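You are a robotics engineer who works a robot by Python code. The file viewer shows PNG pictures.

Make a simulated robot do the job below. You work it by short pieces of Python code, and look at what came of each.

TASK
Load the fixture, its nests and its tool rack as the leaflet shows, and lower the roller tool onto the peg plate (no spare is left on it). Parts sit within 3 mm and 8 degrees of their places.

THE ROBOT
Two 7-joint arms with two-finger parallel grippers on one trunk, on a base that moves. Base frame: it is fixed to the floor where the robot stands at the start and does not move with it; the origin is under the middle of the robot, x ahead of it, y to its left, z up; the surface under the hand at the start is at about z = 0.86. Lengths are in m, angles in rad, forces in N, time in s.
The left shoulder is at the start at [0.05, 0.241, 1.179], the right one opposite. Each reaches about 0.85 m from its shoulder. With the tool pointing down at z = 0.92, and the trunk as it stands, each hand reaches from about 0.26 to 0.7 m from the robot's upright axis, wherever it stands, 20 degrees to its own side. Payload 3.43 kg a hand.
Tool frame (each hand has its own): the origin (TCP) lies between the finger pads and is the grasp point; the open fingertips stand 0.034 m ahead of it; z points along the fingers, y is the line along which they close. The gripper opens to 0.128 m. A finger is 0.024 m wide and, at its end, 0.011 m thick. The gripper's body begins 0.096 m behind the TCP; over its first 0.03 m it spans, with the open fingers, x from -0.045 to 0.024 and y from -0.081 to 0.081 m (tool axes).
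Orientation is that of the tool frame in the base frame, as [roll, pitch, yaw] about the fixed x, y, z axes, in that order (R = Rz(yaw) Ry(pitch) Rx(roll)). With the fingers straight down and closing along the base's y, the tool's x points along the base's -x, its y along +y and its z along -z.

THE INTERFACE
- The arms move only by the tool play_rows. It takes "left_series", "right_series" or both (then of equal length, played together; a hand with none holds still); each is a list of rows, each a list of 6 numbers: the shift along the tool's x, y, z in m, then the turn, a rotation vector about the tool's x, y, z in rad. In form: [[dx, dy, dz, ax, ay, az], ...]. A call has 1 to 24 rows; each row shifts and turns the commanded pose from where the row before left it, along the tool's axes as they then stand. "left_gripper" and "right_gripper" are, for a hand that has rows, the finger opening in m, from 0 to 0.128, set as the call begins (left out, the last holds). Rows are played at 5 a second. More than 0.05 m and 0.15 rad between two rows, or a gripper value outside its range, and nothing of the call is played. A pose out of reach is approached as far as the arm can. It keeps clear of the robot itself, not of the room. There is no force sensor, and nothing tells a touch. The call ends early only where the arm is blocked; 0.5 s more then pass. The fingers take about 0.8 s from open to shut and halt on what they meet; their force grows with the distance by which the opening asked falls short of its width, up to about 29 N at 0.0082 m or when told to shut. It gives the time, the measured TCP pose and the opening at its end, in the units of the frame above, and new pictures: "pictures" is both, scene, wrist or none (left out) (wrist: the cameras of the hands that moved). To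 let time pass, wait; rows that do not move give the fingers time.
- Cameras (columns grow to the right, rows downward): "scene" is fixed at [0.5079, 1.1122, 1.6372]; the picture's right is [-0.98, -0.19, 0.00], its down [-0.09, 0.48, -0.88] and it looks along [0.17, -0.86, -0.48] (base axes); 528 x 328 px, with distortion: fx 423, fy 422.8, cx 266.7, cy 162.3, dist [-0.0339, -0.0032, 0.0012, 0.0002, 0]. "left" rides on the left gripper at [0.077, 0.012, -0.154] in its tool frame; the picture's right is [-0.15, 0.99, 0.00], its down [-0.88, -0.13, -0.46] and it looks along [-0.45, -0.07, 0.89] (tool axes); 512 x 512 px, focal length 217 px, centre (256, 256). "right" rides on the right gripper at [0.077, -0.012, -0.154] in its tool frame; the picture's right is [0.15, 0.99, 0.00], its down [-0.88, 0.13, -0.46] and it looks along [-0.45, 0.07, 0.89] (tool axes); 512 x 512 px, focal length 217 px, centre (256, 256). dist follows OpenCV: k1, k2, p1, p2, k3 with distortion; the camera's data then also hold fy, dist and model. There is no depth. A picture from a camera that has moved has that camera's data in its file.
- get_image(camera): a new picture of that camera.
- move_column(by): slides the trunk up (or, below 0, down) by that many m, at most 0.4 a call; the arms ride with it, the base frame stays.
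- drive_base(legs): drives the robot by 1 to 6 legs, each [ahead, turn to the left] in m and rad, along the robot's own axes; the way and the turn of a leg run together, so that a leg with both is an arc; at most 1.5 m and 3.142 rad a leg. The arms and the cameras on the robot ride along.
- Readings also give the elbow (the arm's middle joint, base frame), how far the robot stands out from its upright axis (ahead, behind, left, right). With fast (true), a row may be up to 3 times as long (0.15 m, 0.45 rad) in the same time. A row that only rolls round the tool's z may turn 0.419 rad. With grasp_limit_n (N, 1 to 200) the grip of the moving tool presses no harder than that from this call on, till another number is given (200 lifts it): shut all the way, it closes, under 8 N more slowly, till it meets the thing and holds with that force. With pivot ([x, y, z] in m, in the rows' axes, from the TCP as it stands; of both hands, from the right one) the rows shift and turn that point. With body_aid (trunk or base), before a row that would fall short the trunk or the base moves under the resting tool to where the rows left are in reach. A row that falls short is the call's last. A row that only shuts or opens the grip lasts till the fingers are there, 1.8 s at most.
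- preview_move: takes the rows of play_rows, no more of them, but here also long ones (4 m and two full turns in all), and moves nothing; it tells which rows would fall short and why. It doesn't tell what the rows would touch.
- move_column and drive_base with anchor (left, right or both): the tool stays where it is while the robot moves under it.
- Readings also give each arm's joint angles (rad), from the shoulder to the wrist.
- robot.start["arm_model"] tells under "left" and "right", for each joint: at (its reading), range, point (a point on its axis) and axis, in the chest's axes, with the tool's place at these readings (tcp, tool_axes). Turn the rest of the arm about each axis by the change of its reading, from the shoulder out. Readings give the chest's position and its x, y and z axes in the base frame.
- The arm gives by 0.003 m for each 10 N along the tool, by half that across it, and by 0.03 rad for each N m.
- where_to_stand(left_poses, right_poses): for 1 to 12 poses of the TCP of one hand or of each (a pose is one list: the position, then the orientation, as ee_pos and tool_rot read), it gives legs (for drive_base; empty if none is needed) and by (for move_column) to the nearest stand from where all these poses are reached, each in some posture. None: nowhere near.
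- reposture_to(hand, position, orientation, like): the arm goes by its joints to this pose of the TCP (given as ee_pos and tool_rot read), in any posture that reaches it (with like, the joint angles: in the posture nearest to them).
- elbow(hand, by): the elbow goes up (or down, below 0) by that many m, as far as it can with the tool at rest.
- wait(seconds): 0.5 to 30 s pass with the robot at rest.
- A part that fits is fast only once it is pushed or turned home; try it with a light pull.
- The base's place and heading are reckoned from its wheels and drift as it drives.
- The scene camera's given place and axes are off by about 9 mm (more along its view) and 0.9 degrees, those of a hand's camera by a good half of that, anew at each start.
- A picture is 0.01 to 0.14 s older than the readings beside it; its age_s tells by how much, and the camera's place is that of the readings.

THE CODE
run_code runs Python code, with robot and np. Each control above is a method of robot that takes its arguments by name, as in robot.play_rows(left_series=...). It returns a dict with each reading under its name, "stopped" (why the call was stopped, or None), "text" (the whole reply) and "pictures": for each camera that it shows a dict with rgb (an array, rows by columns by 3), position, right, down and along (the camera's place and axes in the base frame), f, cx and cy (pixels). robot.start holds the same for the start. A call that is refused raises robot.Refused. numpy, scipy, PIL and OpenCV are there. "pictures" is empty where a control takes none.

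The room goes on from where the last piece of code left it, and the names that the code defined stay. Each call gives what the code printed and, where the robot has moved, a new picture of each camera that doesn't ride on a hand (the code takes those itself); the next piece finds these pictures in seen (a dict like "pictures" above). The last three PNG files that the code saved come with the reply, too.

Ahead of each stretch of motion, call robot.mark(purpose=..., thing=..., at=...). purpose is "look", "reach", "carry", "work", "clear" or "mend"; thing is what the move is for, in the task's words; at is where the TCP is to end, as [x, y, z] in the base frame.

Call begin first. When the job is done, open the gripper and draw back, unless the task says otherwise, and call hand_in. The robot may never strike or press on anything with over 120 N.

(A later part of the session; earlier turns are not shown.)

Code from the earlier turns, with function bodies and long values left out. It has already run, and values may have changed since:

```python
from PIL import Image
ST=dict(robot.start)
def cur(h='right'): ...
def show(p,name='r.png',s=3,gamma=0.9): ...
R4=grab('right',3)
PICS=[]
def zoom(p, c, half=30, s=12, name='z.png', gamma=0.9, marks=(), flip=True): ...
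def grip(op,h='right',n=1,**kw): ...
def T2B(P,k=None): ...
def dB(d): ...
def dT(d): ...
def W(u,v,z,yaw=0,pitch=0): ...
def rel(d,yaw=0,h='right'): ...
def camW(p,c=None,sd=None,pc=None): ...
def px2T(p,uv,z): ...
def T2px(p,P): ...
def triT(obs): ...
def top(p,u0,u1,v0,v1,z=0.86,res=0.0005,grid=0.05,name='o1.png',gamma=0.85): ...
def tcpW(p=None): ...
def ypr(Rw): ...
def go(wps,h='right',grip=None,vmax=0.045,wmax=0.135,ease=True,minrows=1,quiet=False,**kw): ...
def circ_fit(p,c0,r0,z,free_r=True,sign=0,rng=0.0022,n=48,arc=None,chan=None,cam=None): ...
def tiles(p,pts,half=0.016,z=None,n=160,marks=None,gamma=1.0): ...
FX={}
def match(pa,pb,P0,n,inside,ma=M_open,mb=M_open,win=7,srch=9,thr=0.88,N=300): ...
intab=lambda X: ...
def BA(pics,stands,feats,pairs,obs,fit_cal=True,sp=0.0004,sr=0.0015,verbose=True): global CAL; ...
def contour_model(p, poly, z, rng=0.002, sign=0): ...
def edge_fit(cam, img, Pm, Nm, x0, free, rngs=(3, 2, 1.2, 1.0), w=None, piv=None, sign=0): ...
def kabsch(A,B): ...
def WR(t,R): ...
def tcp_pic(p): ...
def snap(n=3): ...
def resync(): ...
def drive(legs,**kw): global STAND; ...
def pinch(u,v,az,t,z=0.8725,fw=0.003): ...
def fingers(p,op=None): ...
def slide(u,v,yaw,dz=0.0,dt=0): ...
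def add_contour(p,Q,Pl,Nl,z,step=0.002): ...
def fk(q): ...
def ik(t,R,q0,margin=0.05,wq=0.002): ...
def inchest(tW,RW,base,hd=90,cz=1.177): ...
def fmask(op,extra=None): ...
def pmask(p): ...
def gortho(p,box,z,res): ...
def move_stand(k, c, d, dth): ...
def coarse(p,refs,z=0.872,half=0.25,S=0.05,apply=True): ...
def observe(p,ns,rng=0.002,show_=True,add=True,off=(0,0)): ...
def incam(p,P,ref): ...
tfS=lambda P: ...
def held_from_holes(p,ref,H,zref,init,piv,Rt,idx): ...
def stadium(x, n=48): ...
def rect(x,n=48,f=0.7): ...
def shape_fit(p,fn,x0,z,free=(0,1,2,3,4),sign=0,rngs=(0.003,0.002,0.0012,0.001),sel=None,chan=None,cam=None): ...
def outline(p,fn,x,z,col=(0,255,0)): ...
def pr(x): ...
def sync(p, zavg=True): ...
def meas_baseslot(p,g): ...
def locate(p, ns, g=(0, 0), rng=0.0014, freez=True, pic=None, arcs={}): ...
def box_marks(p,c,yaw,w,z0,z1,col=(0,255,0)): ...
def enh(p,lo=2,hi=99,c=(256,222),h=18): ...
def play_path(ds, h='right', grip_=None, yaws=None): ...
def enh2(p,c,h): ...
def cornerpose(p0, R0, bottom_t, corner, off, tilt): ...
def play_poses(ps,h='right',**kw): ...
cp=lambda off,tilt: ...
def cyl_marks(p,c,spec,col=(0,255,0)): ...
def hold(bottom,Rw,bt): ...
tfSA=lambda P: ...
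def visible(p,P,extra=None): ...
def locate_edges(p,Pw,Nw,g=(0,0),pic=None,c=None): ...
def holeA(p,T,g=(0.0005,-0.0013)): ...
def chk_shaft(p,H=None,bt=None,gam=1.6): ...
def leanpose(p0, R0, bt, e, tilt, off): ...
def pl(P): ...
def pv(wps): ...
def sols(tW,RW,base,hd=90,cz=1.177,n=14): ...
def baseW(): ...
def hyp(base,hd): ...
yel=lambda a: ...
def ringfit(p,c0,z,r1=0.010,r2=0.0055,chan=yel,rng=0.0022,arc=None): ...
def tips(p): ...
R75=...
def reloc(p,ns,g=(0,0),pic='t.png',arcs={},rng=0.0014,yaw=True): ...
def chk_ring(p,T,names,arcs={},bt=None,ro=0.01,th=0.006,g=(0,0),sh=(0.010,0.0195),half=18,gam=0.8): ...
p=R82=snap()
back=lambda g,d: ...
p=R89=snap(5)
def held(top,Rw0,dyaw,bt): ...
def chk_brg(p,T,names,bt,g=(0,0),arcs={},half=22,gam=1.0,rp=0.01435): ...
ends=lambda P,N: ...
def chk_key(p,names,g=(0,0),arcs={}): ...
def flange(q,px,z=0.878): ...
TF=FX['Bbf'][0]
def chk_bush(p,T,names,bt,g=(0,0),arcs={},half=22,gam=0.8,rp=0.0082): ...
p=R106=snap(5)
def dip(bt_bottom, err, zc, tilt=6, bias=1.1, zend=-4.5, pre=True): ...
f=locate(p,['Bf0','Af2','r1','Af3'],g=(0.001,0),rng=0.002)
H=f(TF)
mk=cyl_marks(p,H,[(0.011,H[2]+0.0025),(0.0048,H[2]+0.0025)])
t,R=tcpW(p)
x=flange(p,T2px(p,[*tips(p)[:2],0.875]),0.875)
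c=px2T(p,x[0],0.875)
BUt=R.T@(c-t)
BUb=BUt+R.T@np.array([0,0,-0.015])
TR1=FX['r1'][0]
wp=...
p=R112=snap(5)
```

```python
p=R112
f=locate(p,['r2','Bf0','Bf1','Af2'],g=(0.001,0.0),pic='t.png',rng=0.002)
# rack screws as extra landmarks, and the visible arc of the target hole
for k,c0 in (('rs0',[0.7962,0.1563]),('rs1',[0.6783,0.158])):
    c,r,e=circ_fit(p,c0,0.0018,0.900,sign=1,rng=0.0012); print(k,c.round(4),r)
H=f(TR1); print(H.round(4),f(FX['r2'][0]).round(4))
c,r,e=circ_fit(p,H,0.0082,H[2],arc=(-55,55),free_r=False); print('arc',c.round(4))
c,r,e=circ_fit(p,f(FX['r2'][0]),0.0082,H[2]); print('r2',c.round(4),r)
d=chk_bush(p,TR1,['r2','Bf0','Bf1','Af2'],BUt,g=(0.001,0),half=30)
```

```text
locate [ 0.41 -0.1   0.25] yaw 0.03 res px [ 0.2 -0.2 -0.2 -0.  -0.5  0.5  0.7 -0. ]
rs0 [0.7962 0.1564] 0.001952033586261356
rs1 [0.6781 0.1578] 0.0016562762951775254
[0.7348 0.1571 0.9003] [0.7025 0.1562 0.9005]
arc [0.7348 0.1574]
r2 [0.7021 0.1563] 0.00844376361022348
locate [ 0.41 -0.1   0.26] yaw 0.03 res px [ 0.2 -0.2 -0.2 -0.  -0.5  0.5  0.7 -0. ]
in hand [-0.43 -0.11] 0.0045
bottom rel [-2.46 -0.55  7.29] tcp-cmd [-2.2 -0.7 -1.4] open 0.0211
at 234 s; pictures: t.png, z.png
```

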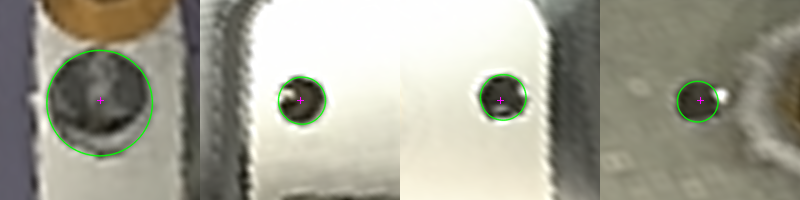

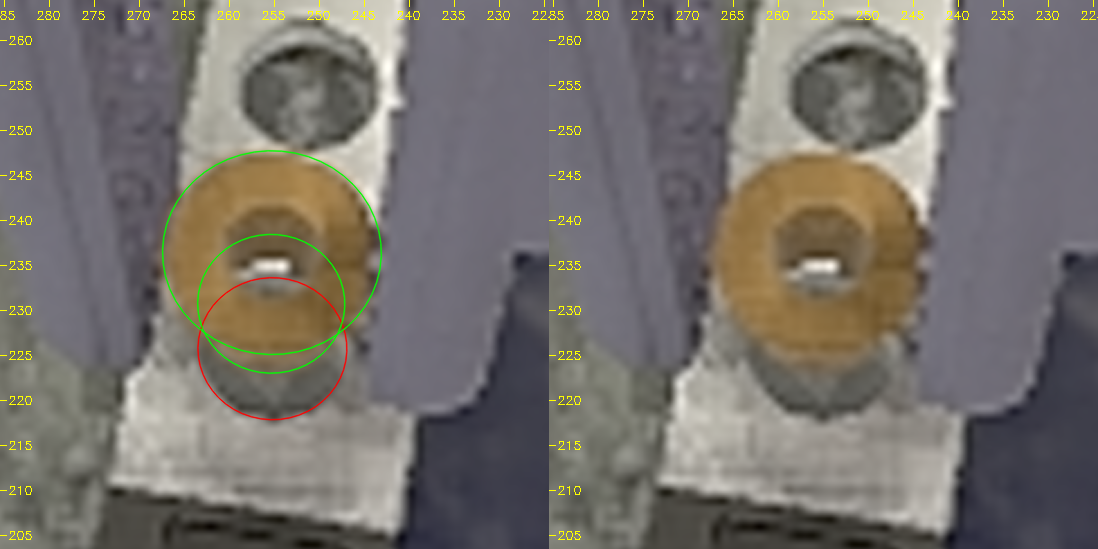

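```python
FX['rs0']=(np.array([0.7960,0.1563,0.900]),0.0018,1); FX['rs1']=(np.array([0.6780,0.1577,0.900]),0.0018,1)
TR1=np.array([0.7346,0.1573,0.900])
play_path([[0.002,0.0005,-0.0015],[0.0028,0.0007,-0.0035],[0.0028,0.0007,-0.0048]])
p=R113=snap(5); d=chk_bush(p,TR1,['r2','rs0','rs1','Bf0'],BUt,g=(0.0003,0))
```

```text
t=235.3 uvz [0.7382 0.1587 0.9476] yaw,pitch,side [-179.86   -0.29   -0.44] open 0.0211 q [ 1.47  1.79 -1.46  1.77 -1.55  1.57  1.01] elbow [ 0.56 -0.09  1.18] base [0.09  0.191] 59.0
  err mm [ 0.4  0.5 -0.5]
locate [1.04 0.37 0.16] yaw -0.02 res px [-0.1 -0.   0.1 -0.1  0.2  0.1 -0.2  0.1]
in hand [0.1  0.12] 0.00494
bottom rel [1.57 0.51 2.78] tcp-cmd [-0.1  0.2 -1.3] open 0.0211
at 235 s; pictures: scene, t.png, z.png
```

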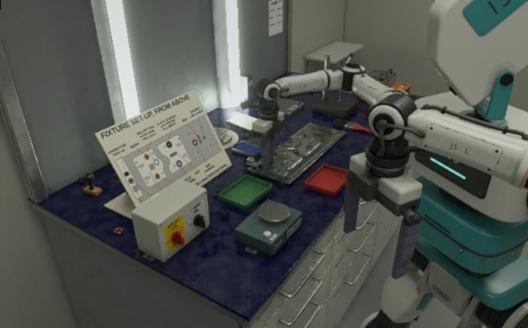

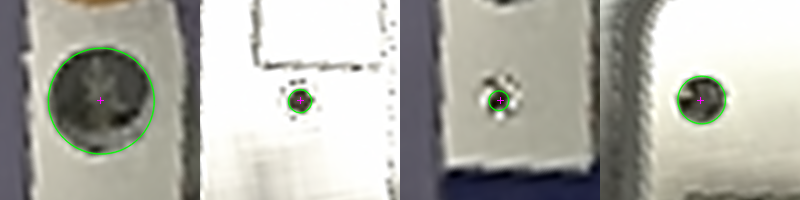

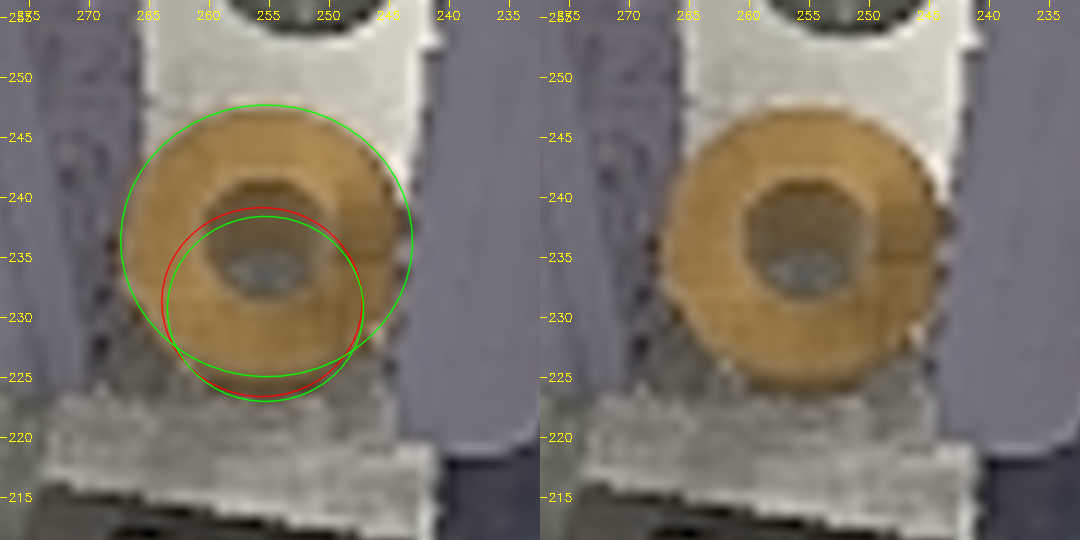

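```python
L=dip(BUb,(1.2,0.55),-1.6,tilt=5)
p=R114=snap(5); d=chk_bush(p,TR1,['r2','rs0','rs1','Bf0'],BUt,g=(0.0006,0))
```

```text
t=237.2 uvz [0.735  0.1586 0.9415] yaw,pitch,side [-179.74   -0.23   -0.55] open 0.0211 q [ 1.45  1.8  -1.47  1.78 -1.55  1.54  1.01] elbow [ 0.56 -0.09  1.18] base [0.09  0.191] 59.0
  err mm [-1.2  1.2 -0.5]
locate [2.24 0.13 0.31] yaw 0.03 res px [-0.1 -0.2  0.1 -0.2  0.3  0.2 -0.3  0.2]
in hand [0.06 0.05] 0.00488
bottom rel [-0.01 -0.22 -3.45] tcp-cmd [ 1.1 -0.1 -1.3] open 0.0211
at 237 s; pictures: scene, t.png, z.png
```

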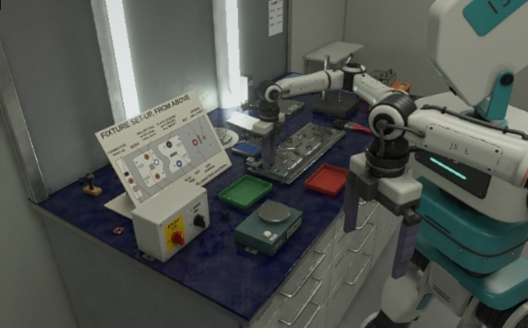

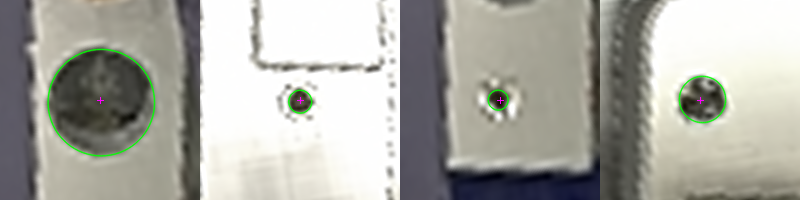

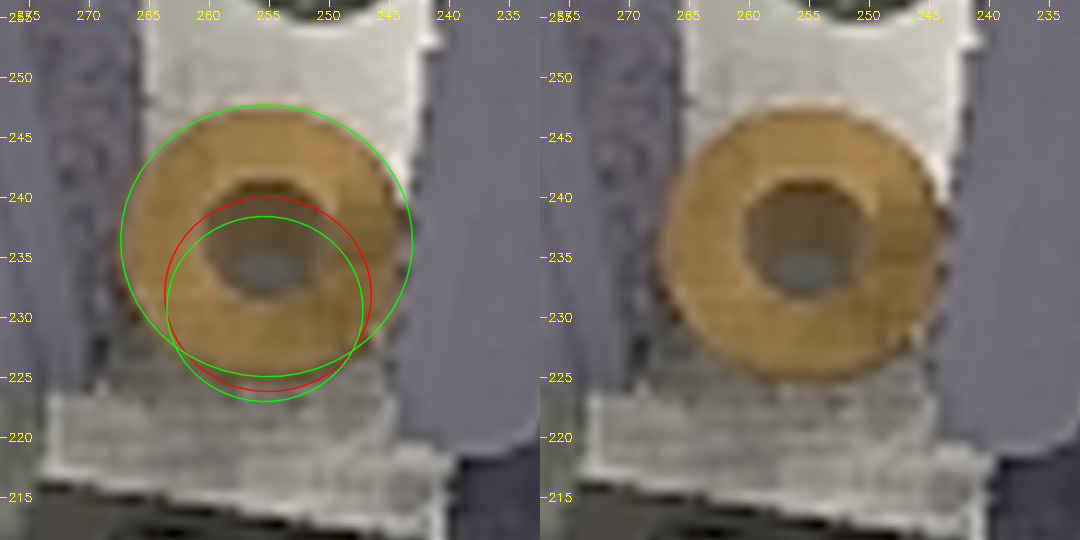

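```python
play_path([[0.0002,0.0002,-0.0022],[0.0002,0.0002,-0.004]])
robot.mark(purpose='clear',thing='bush',at=[float(x) for x in cur('right')[0]+dB([0,0,0.04])])
grip(0.034)
go([rel([0,0,0.035])],minrows=2)
p=R115=snap(5); f=locate(p,['r2','rs0','rs1','Bf0'],g=(0.001,0),rng=0.002); H=f(TR1)
mk=cyl_marks(p,H,[(0.011,H[2]+0.0025),(0.0048,H[2]+0.0025)])
c=T2px(p,H+[0.014,0,0]); Image.fromarray(np.hstack([zoom(p,c,32,9,None,0.6,marks=mk),zoom(R112,T2px(R112,[0.763,0.157,0.9]),24,12,None,0.5)[:585,:585]])).save('z.png')
ims=[]
for q in (R4,R75,R89,R106,R112,R115,R82):
    c=T2px(q,[0.731,0.41,0.872]); print(c)
    if 0<c[0]<512 and 0<c[1]<512: ims.append(zoom(q,c,22,8,None,0.5))
Image.fromarray(np.hstack(ims)).save('b.png')
```

```text
t=237.8 uvz [0.7362 0.1585 0.9386] yaw,pitch,side [-179.86   -0.23   -0.55] open 0.0211 q [ 1.44  1.79 -1.47  1.78 -1.55  1.53  1.01] elbow [ 0.56 -0.09  1.18] base [0.09  0.191] 59.0
  err mm [-0.2  0.9  0.6]
opening 0.034 t 238.6
t=239.4 uvz [0.7368 0.1576 0.9729] yaw,pitch,side [-179.86   -0.23   -0.55] open 0.034 q [ 1.47  1.8  -1.38  1.77 -1.53  1.64  1.01] elbow [ 0.56 -0.09  1.18] base [0.09  0.191] 59.0
  rows 2 err mm [ 0.4 -0.1 -0.1] deg [ 0.31 -0.11  0.01]
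locate [1.83 0.45 0.67] yaw -0.11 res px [-0.1 -0.   0.1 -0.1  0.2  0.  -0.4  0.1]
[360.0105586  150.98723225]
[ 76.50294557 173.62521995]
[457.09745251 237.5240399 ]
[-85.94563367 223.73633222]
[ 13.26571347 183.83412644]
[ 34.02362103 184.34557541]
[339.98802646 351.17148944]
at 239 s; pictures: scene, z.png
```

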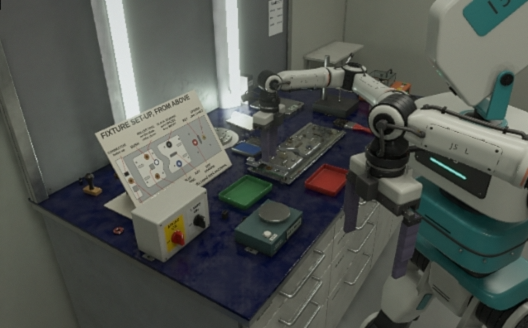

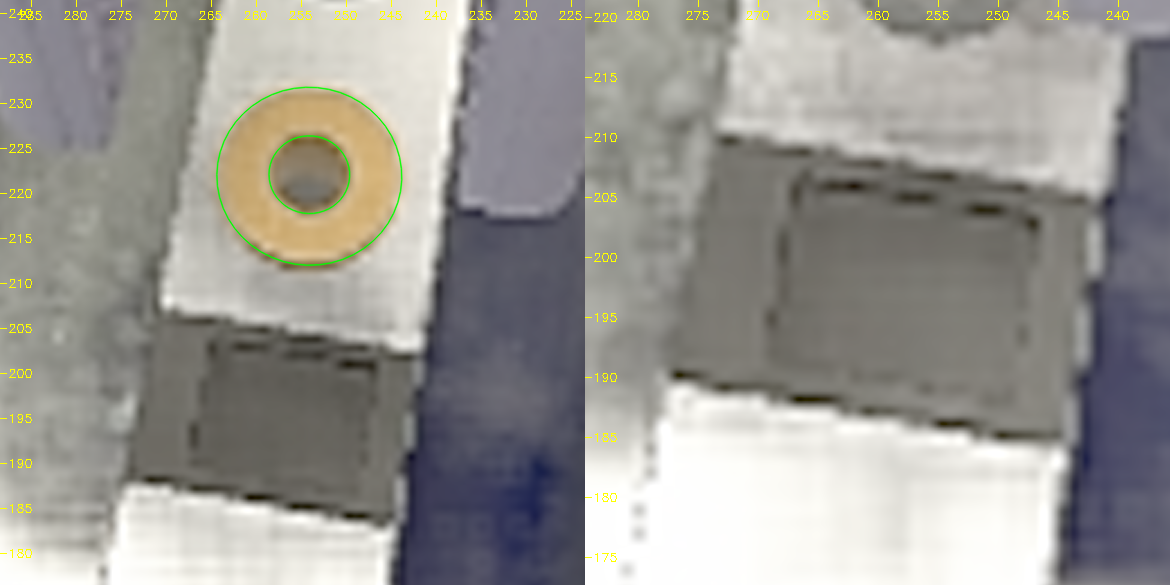

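```python
Image.fromarray(np.vstack([np.hstack(ims[:3]),np.hstack(ims[3:6])])).save('b.png')
def ortho_t(q,c,z,half=0.02,n=480,gam=0.5):
    return tiles(q,[np.array([c[0],c[1],z])],half=half,n=n,gamma=gam)
im=[]
for q,g in ((R112,(0.0003,0)),(R114,(0.002,0)),(R115,(0.0018,0.0004))):
    f=locate(q,['r2','rs0','rs1','Bf0'],g=g); H=f([0.763,0.157,0.900])
    x=shape_fit(q,rect,[H[0],H[1]+0.0015,np.radians(89.3),0.020,0.015],H[2],rngs=(0.0015,0.001,0.001)); print(((x[:2]-H[:2])*1000).round(2),np.degrees(x[2]),x[3:]*1000)
    im.append(ortho_t(q,H,H[2]))
Image.fromarray(np.hstack(im)).save('o1.png')
```

```text
locate [0.3  0.05 0.5 ] yaw 0.02 res px [ 0.  -0.1  0.1 -0.1  0.1  0.1 -0.3  0.1]
[1.19 1.65] 89.87662413601399 [19.98081655 16.63919522]
locate [2.26 0.13 0.31] yaw 0.03 res px [-0.1 -0.2  0.1 -0.2  0.3  0.3 -0.3  0.2]
[1.03 1.69] 89.39647657497886 [19.99219719 16.80891254]
locate [1.86 0.45 0.69] yaw -0.1 res px [-0.  -0.   0.1 -0.2  0.2  0.  -0.4  0.1]
[1.16 1.66] 87.88638814291713 [20.01563942 16.80364994]
at 239 s; pictures: b.png, o1.png
```

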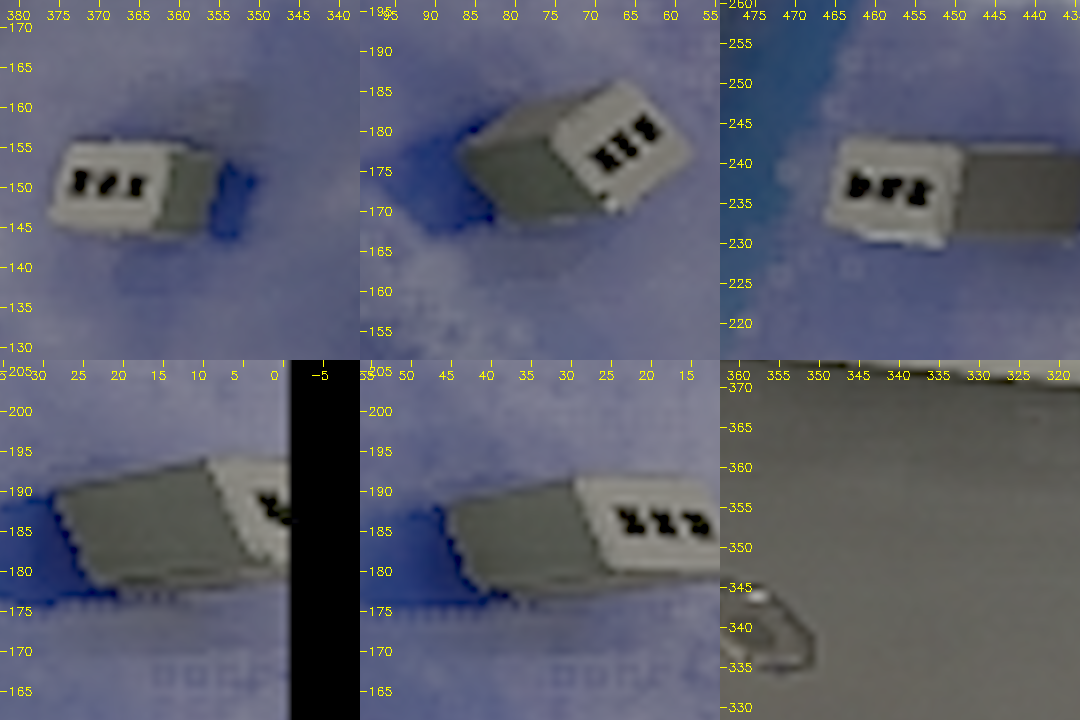

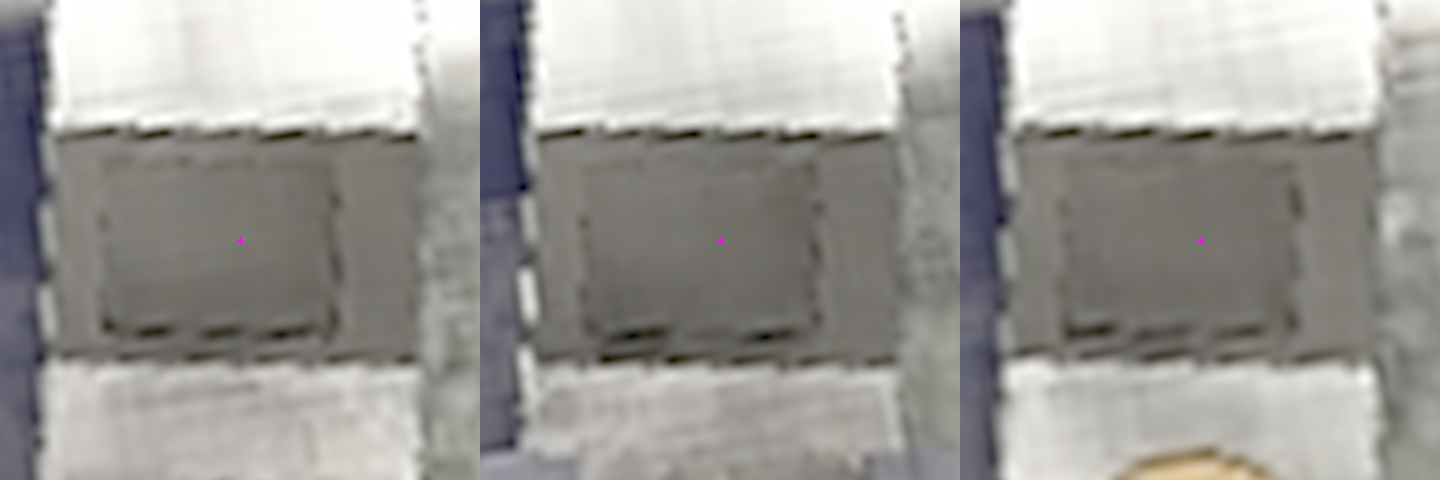

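```python
fl=lambda x,y,s=2:np.array([511.5-x/s,511.5-y/s])
b=px2T(R89,fl(523,683),0.86); print('box corner',b)
for z in (0.96,0.97,0.98,0.99): print(z,px2T(R89,fl(505,808),z).round(3))
print(triT([(R75,(66.3,178)),(R89,(458,236.5)),(R4,(369,150.5))]))
grey=lambda a:(a[...,0]+a[...,1]-a[...,2])[...,None]
for q in (R75,R89,R4):
    for z in (0.878,0.882):
        c=px2T(q,{id(R75):(66.3,178),id(R89):(458,236.5),id(R4):(369,150.5)}[id(q)],z)
        x=shape_fit(q,rect,[c[0],c[1],np.radians(93),0.019,0.014],z,rngs=(0.002,0.0015,0.001),sign=-1,chan=grey); print(z,x[:2].round(4),np.degrees(x[2]).round(1),(x[3:]*1000).round(1))
```

```text
box corner [0.74965161 0.65906776 0.86      ]
0.96 [0.761 0.659 0.96 ]
0.97 [0.755 0.659 0.97 ]
0.98 [0.75  0.658 0.98 ]
0.99 [0.744 0.658 0.99 ]
(array([0.72962129, 0.41824745, 0.88089243]), [array([0.4, 0.3]), array([-0.1,  0.7]), array([-0.1,  1. ])])
0.878 [0.7299 0.4204] 96.8 [18.7 13.1]
0.882 [0.7292 0.4172] 96.8 [18.4 13. ]
0.878 [0.7308 0.4157] 97.7 [18.7 13.6]
0.882 [0.7299 0.4198] 97.6 [18.3 13.3]
0.878 [0.7281 0.4187] 98.5 [18.1 13.3]
0.882 [0.7281 0.4168] 98.5 [17.9 13.2]
at 239 s; pictures: none, as the robot has not moved
```

```python
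robot.mark(purpose='reach',thing='connector',at=[float(x) for x in T2B([0.7296,0.418,0.905])])
yc=97.3-270
wp=[W(0.733,0.30,0.975,-176,0),W(0.7296,0.41,0.955,yc,0),W(0.7296,0.418,0.928,yc,0)]
print(pv(wp+[W(0.7296,0.418,0.904,yc,0)]))
go(wp,grip=0.034)
p=R116=snap(6); xc=shape_fit(p,rect,[0.7296,0.418,np.radians(97.3),0.019,0.014],0.880,rngs=(0.003,0.002,0.0012,0.001),sign=-1,chan=grey); print(xc[:2].round(4),np.degrees(xc[2]).round(1),(xc[3:]*1000).round(1),'tips',tips(p).round(4),ypr(tcpW(p)[1]))
rect1=lambda x:rect(x,f=1.0)
c=T2px(p,[*xc[:2],0.875]); Image.fromarray(np.hstack([zoom(p,c,26,10,None,0.5,marks=fingers(p)+[outline(p,rect1,xc,0.880,(255,0,0)),outline(p,rect1,xc,0.860,(255,255,0))]),zoom(p,c,26,10,None,0.5)])).save('z.png')
```

```text
OK
t=241.5 uvz [0.7287 0.4199 0.9297] yaw,pitch,side [-1.7258e+02 -1.1000e-01 -9.0000e-02] open 0.034 q [ 1.45  1.02 -1.42  1.29 -1.65  1.6   1.18] elbow [0.63 0.14 1.16] base [0.09  0.191] 59.0
  rows 8 err mm [-0.9  1.9  1.7] deg [ 0.11 -0.1   0.12]
[0.7285 0.4177] 96.0 [17.  12.2] tips [0.7295 0.4192 0.8959] [-1.726e+02 -8.000e-02 -1.400e-01]
at 241 s; pictures: scene, z.png
```

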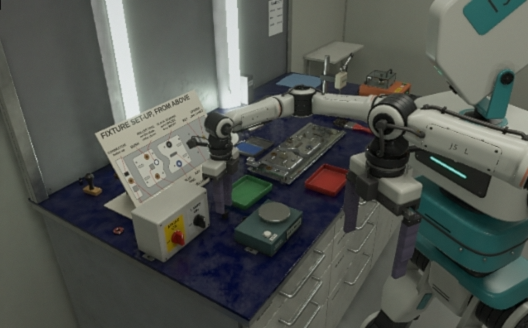

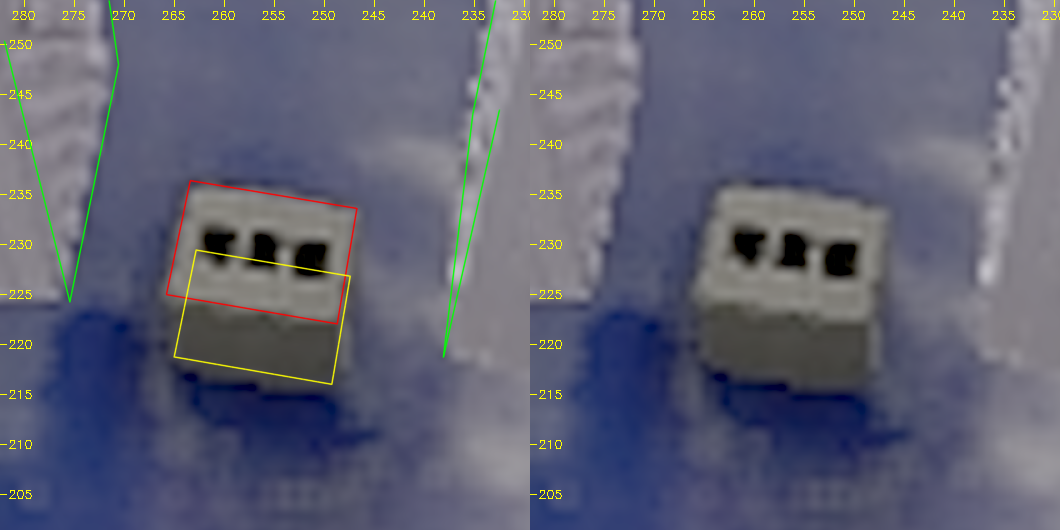

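```python
go([rel([-0.0006,-0.0015,-0.0245],-0.4)],minrows=3)
grip(0)
p=R117=snap(6); t,R=tcpW(p); print('tips',tips(p).round(4)); RW117=R
ya=np.radians(ypr(R)[0]+270)
xc=shape_fit(p,rect,[*tips(p)[:2],ya,0.018,0.013],0.880,free=(0,1,4),rngs=(0.002,0.0012,0.001),sign=-1,chan=grey); print(xc[:2].round(4),np.degrees(xc[2]).round(1),(xc[3:]*1000).round(1))
CNt=R.T@(np.r_[xc[:2],0.880]-t); print(CNt)
c=T2px(p,[*xc[:2],0.875]); a=zoom(p,c,20,12,None,0.45,marks=[outline(p,rect1,xc,0.880,(255,0,0)),outline(p,rect1,xc,0.860,(255,255,0))])
robot.mark(purpose='carry',thing='connector',at=[float(x) for x in T2B([0.7625,0.159,0.935])])
go([rel([0,-0.003,0.045])],minrows=3)
p=R118=snap(6); Image.fromarray(np.hstack([a,zoom(R117,c,20,12,None,0.45),zoom(p,c,20,12,None,0.45)])).save('z.png')
```

```text
t=242.5 uvz [0.7287 0.4182 0.9026] yaw,pitch,side [-1.7327e+02 -1.7000e-01 -3.0000e-02] open 0.034 q [ 1.4   1.02 -1.43  1.29 -1.66  1.54  1.18] elbow [0.63 0.13 1.15] base [0.09  0.191] 59.0
  rows 3 err mm [-0.3  1.7 -0.9] deg [ 0.05 -0.17 -0.17]
opening 0.0175 t 243.2
tips [0.7301 0.4175 0.8688]
[0.729  0.4175] 96.9 [18.  12.2]
[-0.00107944 -0.00019361  0.02283257]
t=244.2 uvz [0.7298 0.4155 0.9483] yaw,pitch,side [-1.7327e+02 -2.3000e-01 -3.0000e-02] open 0.0175 q [ 1.48  1.03 -1.4   1.31 -1.64  1.65  1.19] elbow [0.63 0.13 1.16] base [0.09  0.191] 59.0
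  rows 3 err mm [ 0.8  2.  -0.2] deg [ 0.06 -0.22 -0.17]
at 244 s; pictures: scene, z.png
```

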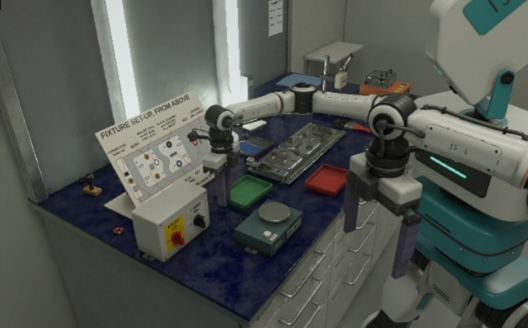

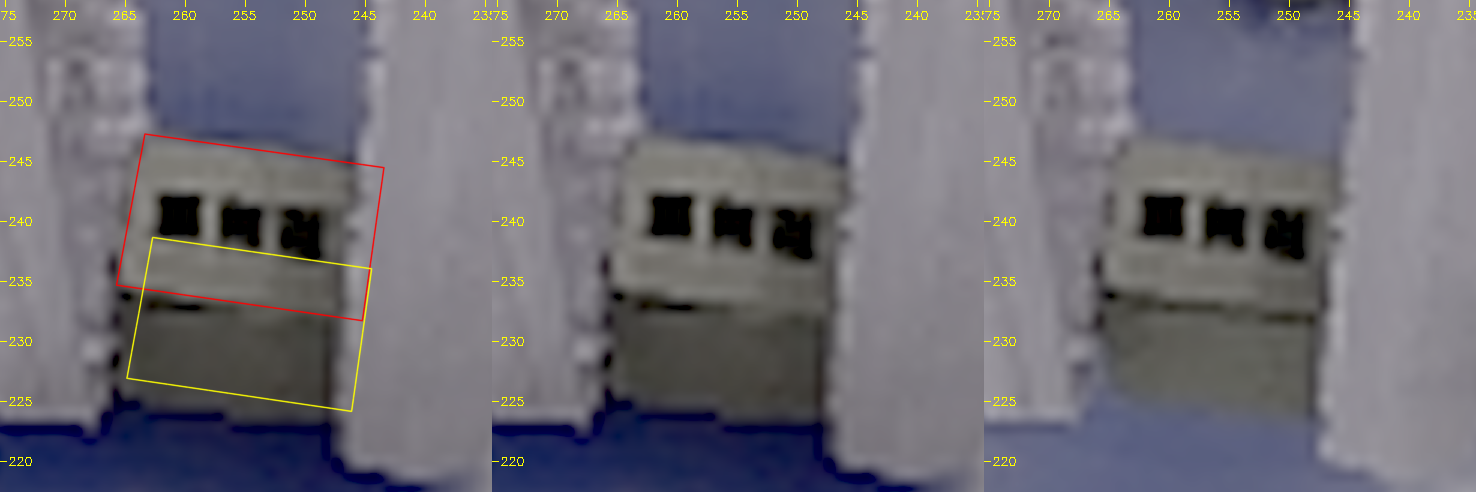

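```python
CNt[1]=0.0004; TC=np.array([0.7624,0.1587,0.900]); dy=-180.7-ypr(RW117)[0]; print(dy)
wp=[held([0.738,0.33,0.945],RW117,dy/2,CNt),held([0.76,0.185,0.95],RW117,dy,CNt),held(TC+[0,0,0.04],RW117,dy,CNt),held(TC+[0,0,0.0205+0.007],RW117,dy,CNt)]
print(pv(wp+[held(TC+[0,0,0.008],RW117,dy,CNt)]))
go(wp)
def chk_con(p,g=(0.001,0),names=('r2','rs0','rs1','Bf0')):
    f=locate(p,list(names),g=g,pic='t.png',rng=0.0018); t,R=tcpW(p); P=t+R@CNt; H=f(TC); d=P-H-[0,0,0.0205]; yaw=ypr(R)[0]+270
    print('bottom rel',(d*1000).round(2),'yaw err',round((yaw-89.3-f.yaw+180)%360-180,2),'tcp-cmd',(dT(p['tcp'][0]-cur('right')[0])*1000).round(1),'open',p['open'])
    mk=[outline(p,rect1,[H[0],H[1],np.radians(89.3+f.yaw),0.0195,0.0146],H[2],(255,0,0))]+[outline(p,rect1,[P[0],P[1],np.radians(yaw),0.0182,0.013],z) for z in (P[2],P[2]-0.0205)]
    c=T2px(p,P-[0,0,0.012]); Image.fromarray(np.hstack([zoom(p,c,22,12,None,0.5,marks=mk),zoom(p,c,22,12,None,0.5)])).save('z.png'); return d
p=R119=snap(6); d=chk_con(p)
```

```text
-7.560000000000002
OK
t=246.2 uvz [0.7636 0.1596 0.9492] yaw,pitch,side [179.4   -0.4   -0.26] open 0.0175 q [ 1.44  1.74 -1.43  1.65 -1.55  1.58  0.96] elbow [ 0.57 -0.07  1.18] base [0.09  0.191] 59.0
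  rows 8 err mm [ 0.2  0.6 -1.1] deg [ 0.13 -0.23  0.1 ]
locate [ 1.42 -0.71  0.62] yaw -0.14 res px [ 0.   0.1  0.1 -0.1  0.1 -0.  -0.2  0.1]
bottom rel [-0.85  0.39  4.7 ] yaw err 0.18 tcp-cmd [ 0.5 -0.4 -1.7] open 0.0175
at 246 s; pictures: scene, t.png, z.png
```

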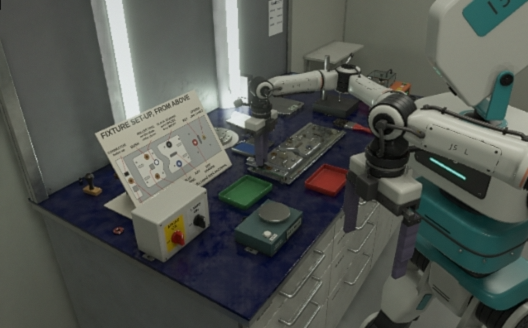

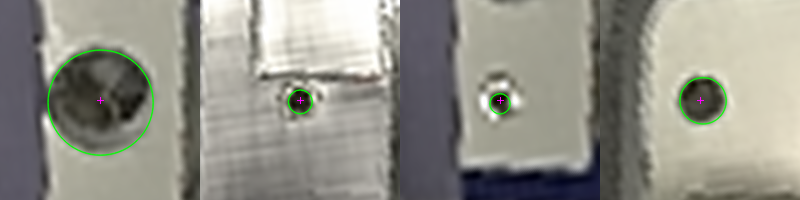

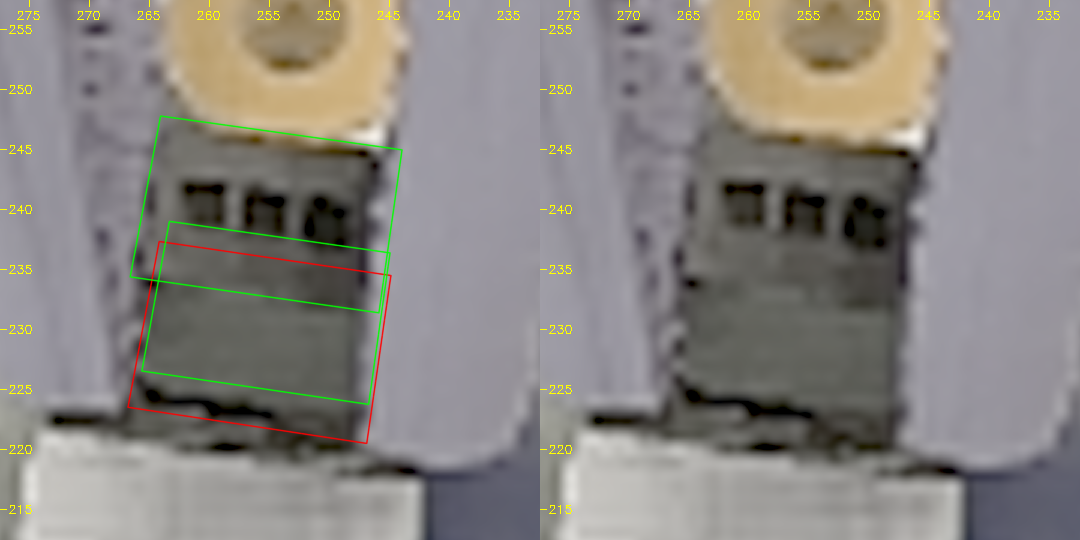

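```python
play_path([[0.0004,-0.0004,-0.0018],[0.0005,-0.0005,-0.0035],[0.0005,-0.0005,-0.005],[0.0005,-0.0005,-0.007]])
p=R120=snap(6); d=chk_con(p,g=(0.0012,-0.0003))
```

```text
t=247.2 uvz [0.7652 0.1601 0.9477] yaw,pitch,side [179.23  -0.74  -0.38] open 0.0175 q [ 1.44  1.73 -1.43  1.65 -1.56  1.57  0.96] elbow [ 0.57 -0.07  1.18] base [0.09  0.191] 59.0
  err mm [1.3 1.5 4.4]
locate [ 1.83 -0.09  0.99] yaw 0.12 res px [ 0.   0.   0.1 -0.2  0.1 -0.  -0.3  0.2]
bottom rel [-0.2   0.51  3.21] yaw err -0.09 tcp-cmd [0.9 0.9 4.2] open 0.0175
at 247 s; pictures: scene, t.png, z.png
```

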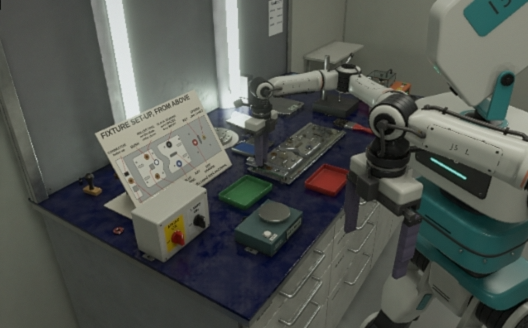

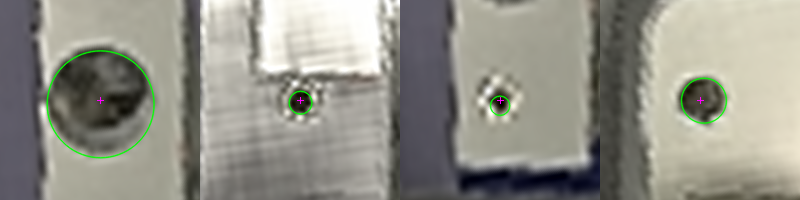

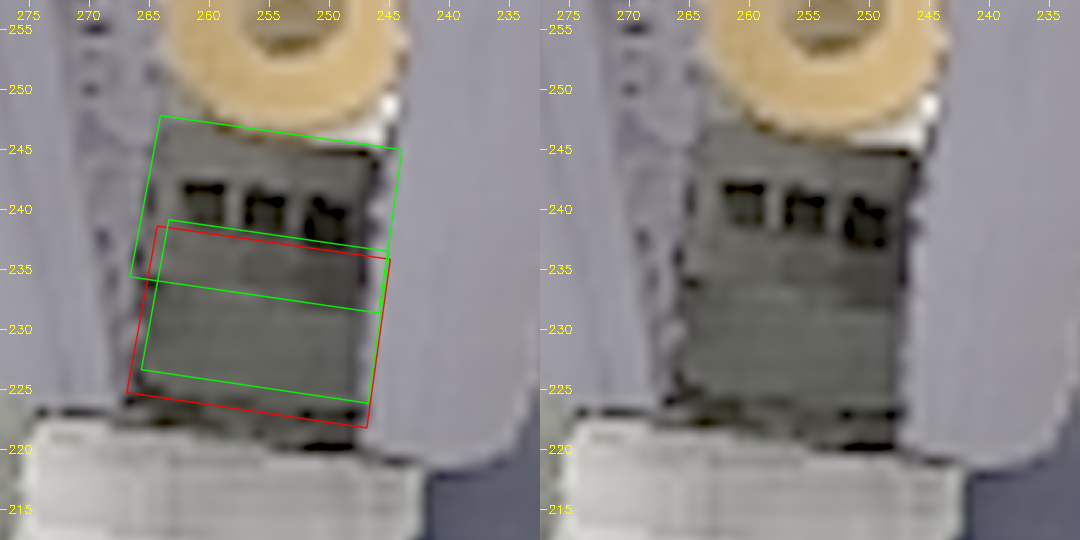

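```python
im=[]
cands=[]
for q,k in PICS:
    if 'tcp' not in q: continue
    c=T2px(q,TC); cam=camW(q); d=np.linalg.norm(cam['position']-TC)
    if 15<c[0]<497 and 15<c[1]<285 and d<0.30 and q['id'] not in (119,120): cands.append(q['id']); print(q['id'],round(d,3),(cam['position']-TC).round(3),c.round())
```

```text
46 0.234 [ 0.051 -0.101  0.205] [140. 189.]
47 0.225 [ 0.047 -0.101  0.196] [134. 185.]
48 0.224 [ 0.046 -0.101  0.194] [132. 185.]
49 0.224 [ 0.047 -0.101  0.194] [133. 187.]
50 0.223 [ 0.047 -0.099  0.194] [135. 186.]
51 0.224 [ 0.046 -0.102  0.194] [131. 185.]
52 0.223 [ 0.048 -0.101  0.193] [132. 188.]
53 0.223 [ 0.048 -0.1    0.194] [134. 188.]
54 0.215 [ 0.059 -0.085  0.188] [128. 186.]
55 0.218 [ 0.047 -0.099  0.188] [131. 188.]
56 0.216 [ 0.047 -0.1    0.186] [128. 188.]
67 0.291 [-0.044 -0.208  0.198] [19. 74.]
68 0.291 [-0.044 -0.208  0.199] [23. 74.]
75 0.276 [-0.084  0.031  0.261] [253.  30.]
106 0.237 [ 0.094 -0.099  0.194] [140. 238.]
107 0.233 [ 0.092 -0.098  0.19 ] [139. 238.]
108 0.23 [ 0.094 -0.1    0.185] [135. 241.]
109 0.257 [ 0.095 -0.101  0.217] [150. 230.]
112 0.21 [0.043 0.008 0.205] [258. 198.]
113 0.207 [0.048 0.01  0.201] [259. 204.]
114 0.201 [0.048 0.008 0.195] [258. 205.]
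115 0.232 [0.047 0.007 0.227] [257. 197.]
at 247 s; pictures: none, as the robot has not moved
```

```python
im=[]
for i,ns,g in ((54,['r1','r2','rs0','Bf0'],(0,0)),(107,['r1','r2','rs0','Bf0'],(0.0018,-0.0005)),(75,['r1','r2','rs1'],(0,0))):
    q=PICS[i][0]
    if i==75:
        top(q,0.66,0.80,0.11,0.21,0.90,0.0002,0.01,'o2.png',1.0)
        g=(-0.003,0.002)
    f=locate(q,ns,g=g,rng=0.003); H=f([0.763,0.157,0.900]); im.append(ortho_t(q,H,H[2],gam=0.6))
Image.fromarray(np.hstack(im)).save('o1.png')
```

```text
locate [ 1.6  -2.39  6.98] yaw -0.24 res px [-3.4 -0.7  0.1  0.6  2.1  0.4 -0.1 -3.3]
locate [ 1.88 -0.14 -0.37] yaw 0.36 res px [-0.4  0.3 -0.1 -0.1  0.2  0.1  0.1 -0.7]
locate [1.28 0.75 1.35] yaw 0.45 res px [  0.1   0.1   0.2   0.1  -9.9 -15.8]
at 247 s; pictures: o2.png, o1.png
```

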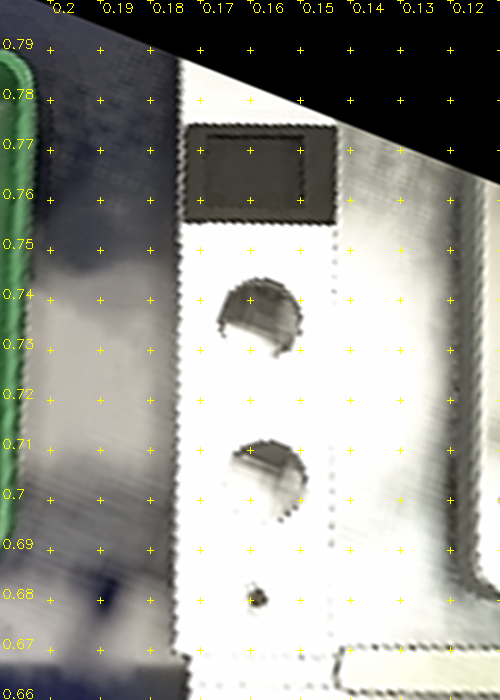

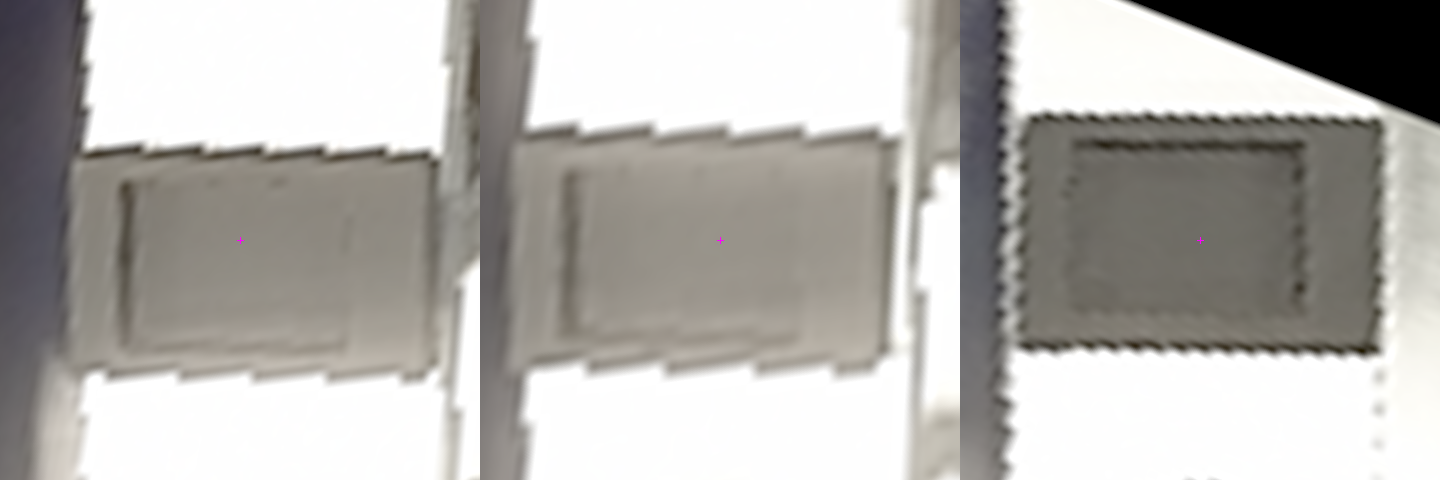

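```python
TC=np.array([0.7628,0.1587,0.9022])
play_path([[0,0,0.003],[0,0,0.0048],[0,-0.0002,0.0052],[0,-0.0003,0.004],[0,-0.0003,0.0025]])
p=R121=snap(6); d=chk_con(p,g=(0.0015,-0.0003))
```

```text
t=248.6 uvz [0.7635 0.1611 0.9454] yaw,pitch,side [179.28  -0.4   -0.26] open 0.0175 q [ 1.43  1.73 -1.43  1.65 -1.55  1.57  0.96] elbow [ 0.57 -0.07  1.18] base [0.09  0.191] 59.0
  err mm [-0.4  2.8 -0.4]
locate [2.39 0.06 0.03] yaw -0.03 res px [-0.1  0.1  0.1 -0.2  0.2  0.  -0.2  0.1]
bottom rel [-0.8   0.26 -0.94] yaw err 0.08 tcp-cmd [ 1.4  1.  -1.2] open 0.0175
at 249 s; pictures: scene, t.png, z.png
```

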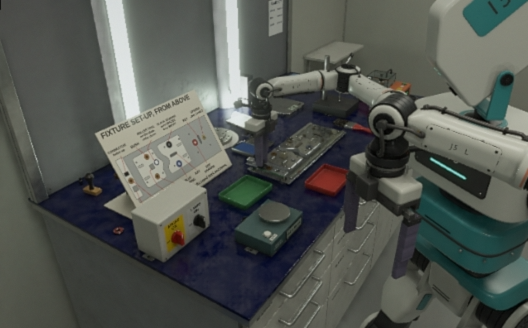

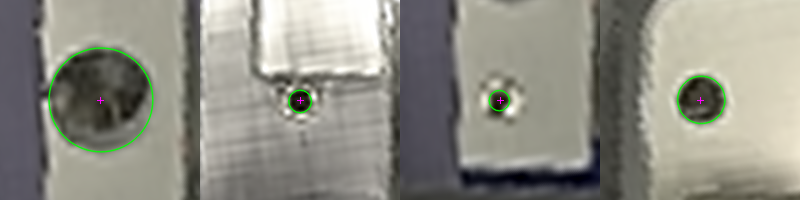

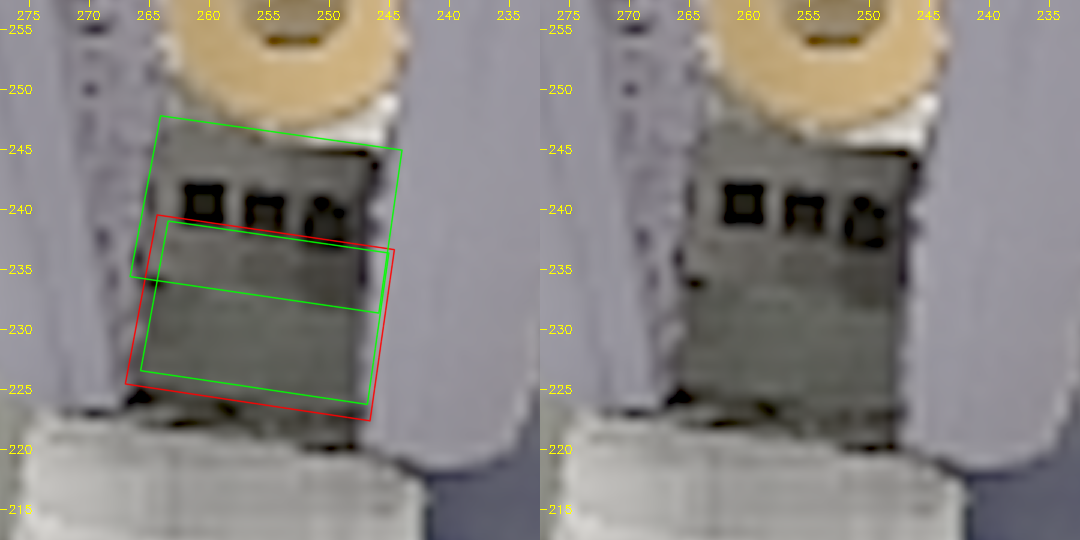

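```python
play_path([[0,0,-0.002],[0,0,-0.004],[0,0,-0.006]])
p=R122=snap(6); d=chk_con(p,g=(0.002,0))
```

```text
t=249.3 uvz [0.7633 0.161  0.9453] yaw,pitch,side [179.29  -0.69  -0.32] open 0.0175 q [ 1.43  1.74 -1.43  1.65 -1.55  1.56  0.96] elbow [ 0.57 -0.07  1.18] base [0.09  0.191] 59.0
  err mm [-0.6  2.8  5.5]
locate [ 2.03  0.75 -0.27] yaw -1.17 res px [ 0.3 -1.5 -0.3  1.2 -1.5  0.2  1.3 -0.2]
bottom rel [-2.42  1.77 -0.28] yaw err 1.15 tcp-cmd [-0.4  2.7  5.2] open 0.0175
at 249 s; pictures: scene, t.png, z.png
```

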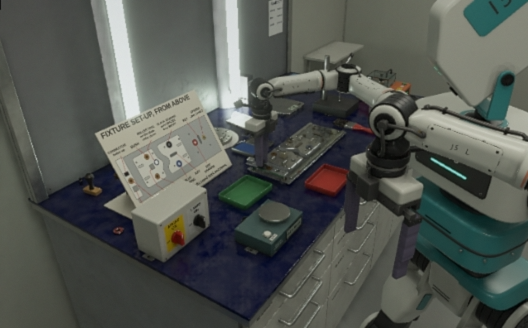

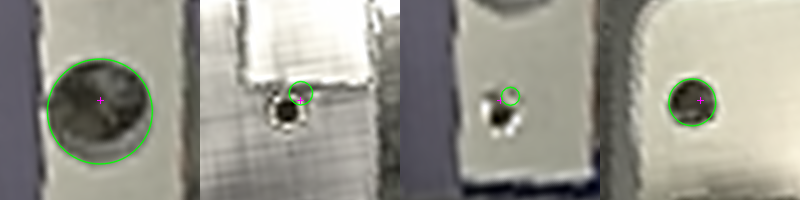

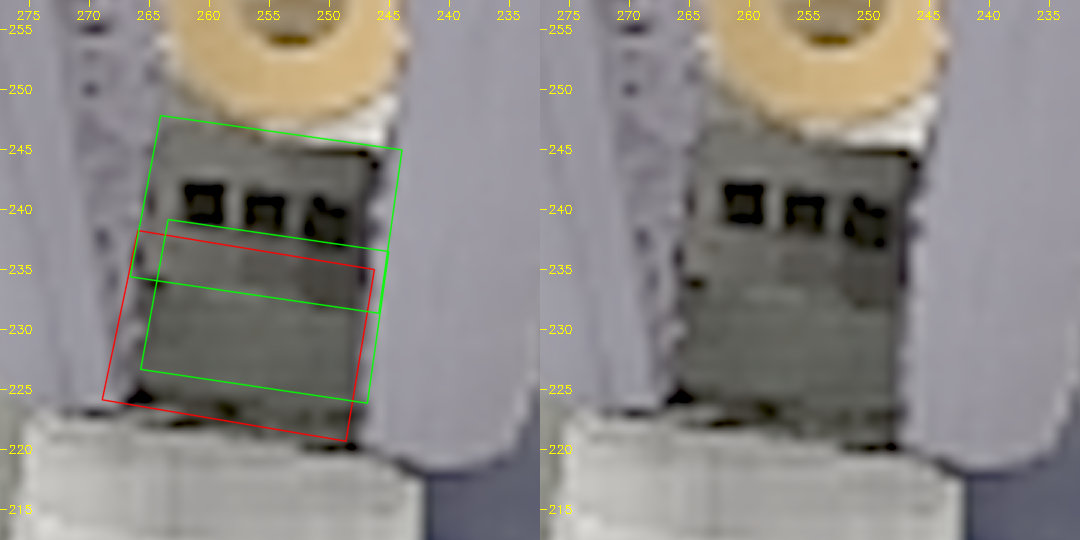

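```python
robot.mark(purpose='clear',thing='connector',at=[float(x) for x in cur('right')[0]+dB([0,0,0.05])])
play_path([[0,0.0003,0.0055]]); grip(0.032)
go([rel([0,0,0.04])],minrows=3)
p=R123=snap(6); f=locate(p,['r2','rs0','rs1','Bf0'],g=(0.001,0),rng=0.0025,pic='t.png'); H=f(TC)
mk=[outline(p,rect1,[H[0],H[1],np.radians(89.3+f.yaw),0.0195,0.0146],H[2],(255,0,0)),outline(p,rect1,[H[0],H[1],np.radians(89.3+f.yaw),0.0182,0.013],H[2]+0.0185)]
c=T2px(p,H+[0,0,0.008]); Image.fromarray(np.hstack([zoom(p,c,22,12,None,0.5,marks=mk),zoom(p,c,22,12,None,0.5)])).save('z.png')
c=T2px(p,[0.812,0.157,0.91]); zoom(p,c,24,12,'b.png',1.5);
```

```text
t=249.8 uvz [0.7635 0.1612 0.9454] yaw,pitch,side [179.34  -0.4   -0.38] open 0.0175 q [ 1.43  1.74 -1.43  1.65 -1.55  1.56  0.96] elbow [ 0.57 -0.07  1.18] base [0.09  0.191] 59.0
  err mm [-0.4  2.6  0.1]
opening 0.032 t 250.6
t=251.6 uvz [0.7631 0.1593 0.9851] yaw,pitch,side [179.23  -0.52  -0.44] open 0.032 q [ 1.46  1.73 -1.33  1.64 -1.55  1.69  0.96] elbow [ 0.57 -0.07  1.18] base [0.09  0.191] 59.0
  rows 3 err mm [-0.9  0.8 -0.2] deg [ 0.3  -0.34 -0.07]
locate [2.22 0.71 0.88] yaw 0.64 res px [ 0.7  0.3  0.1  0.1 -1.6 -3.6 -0.1 -0.1]
at 252 s; pictures: scene, t.png, z.png, b.png
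```

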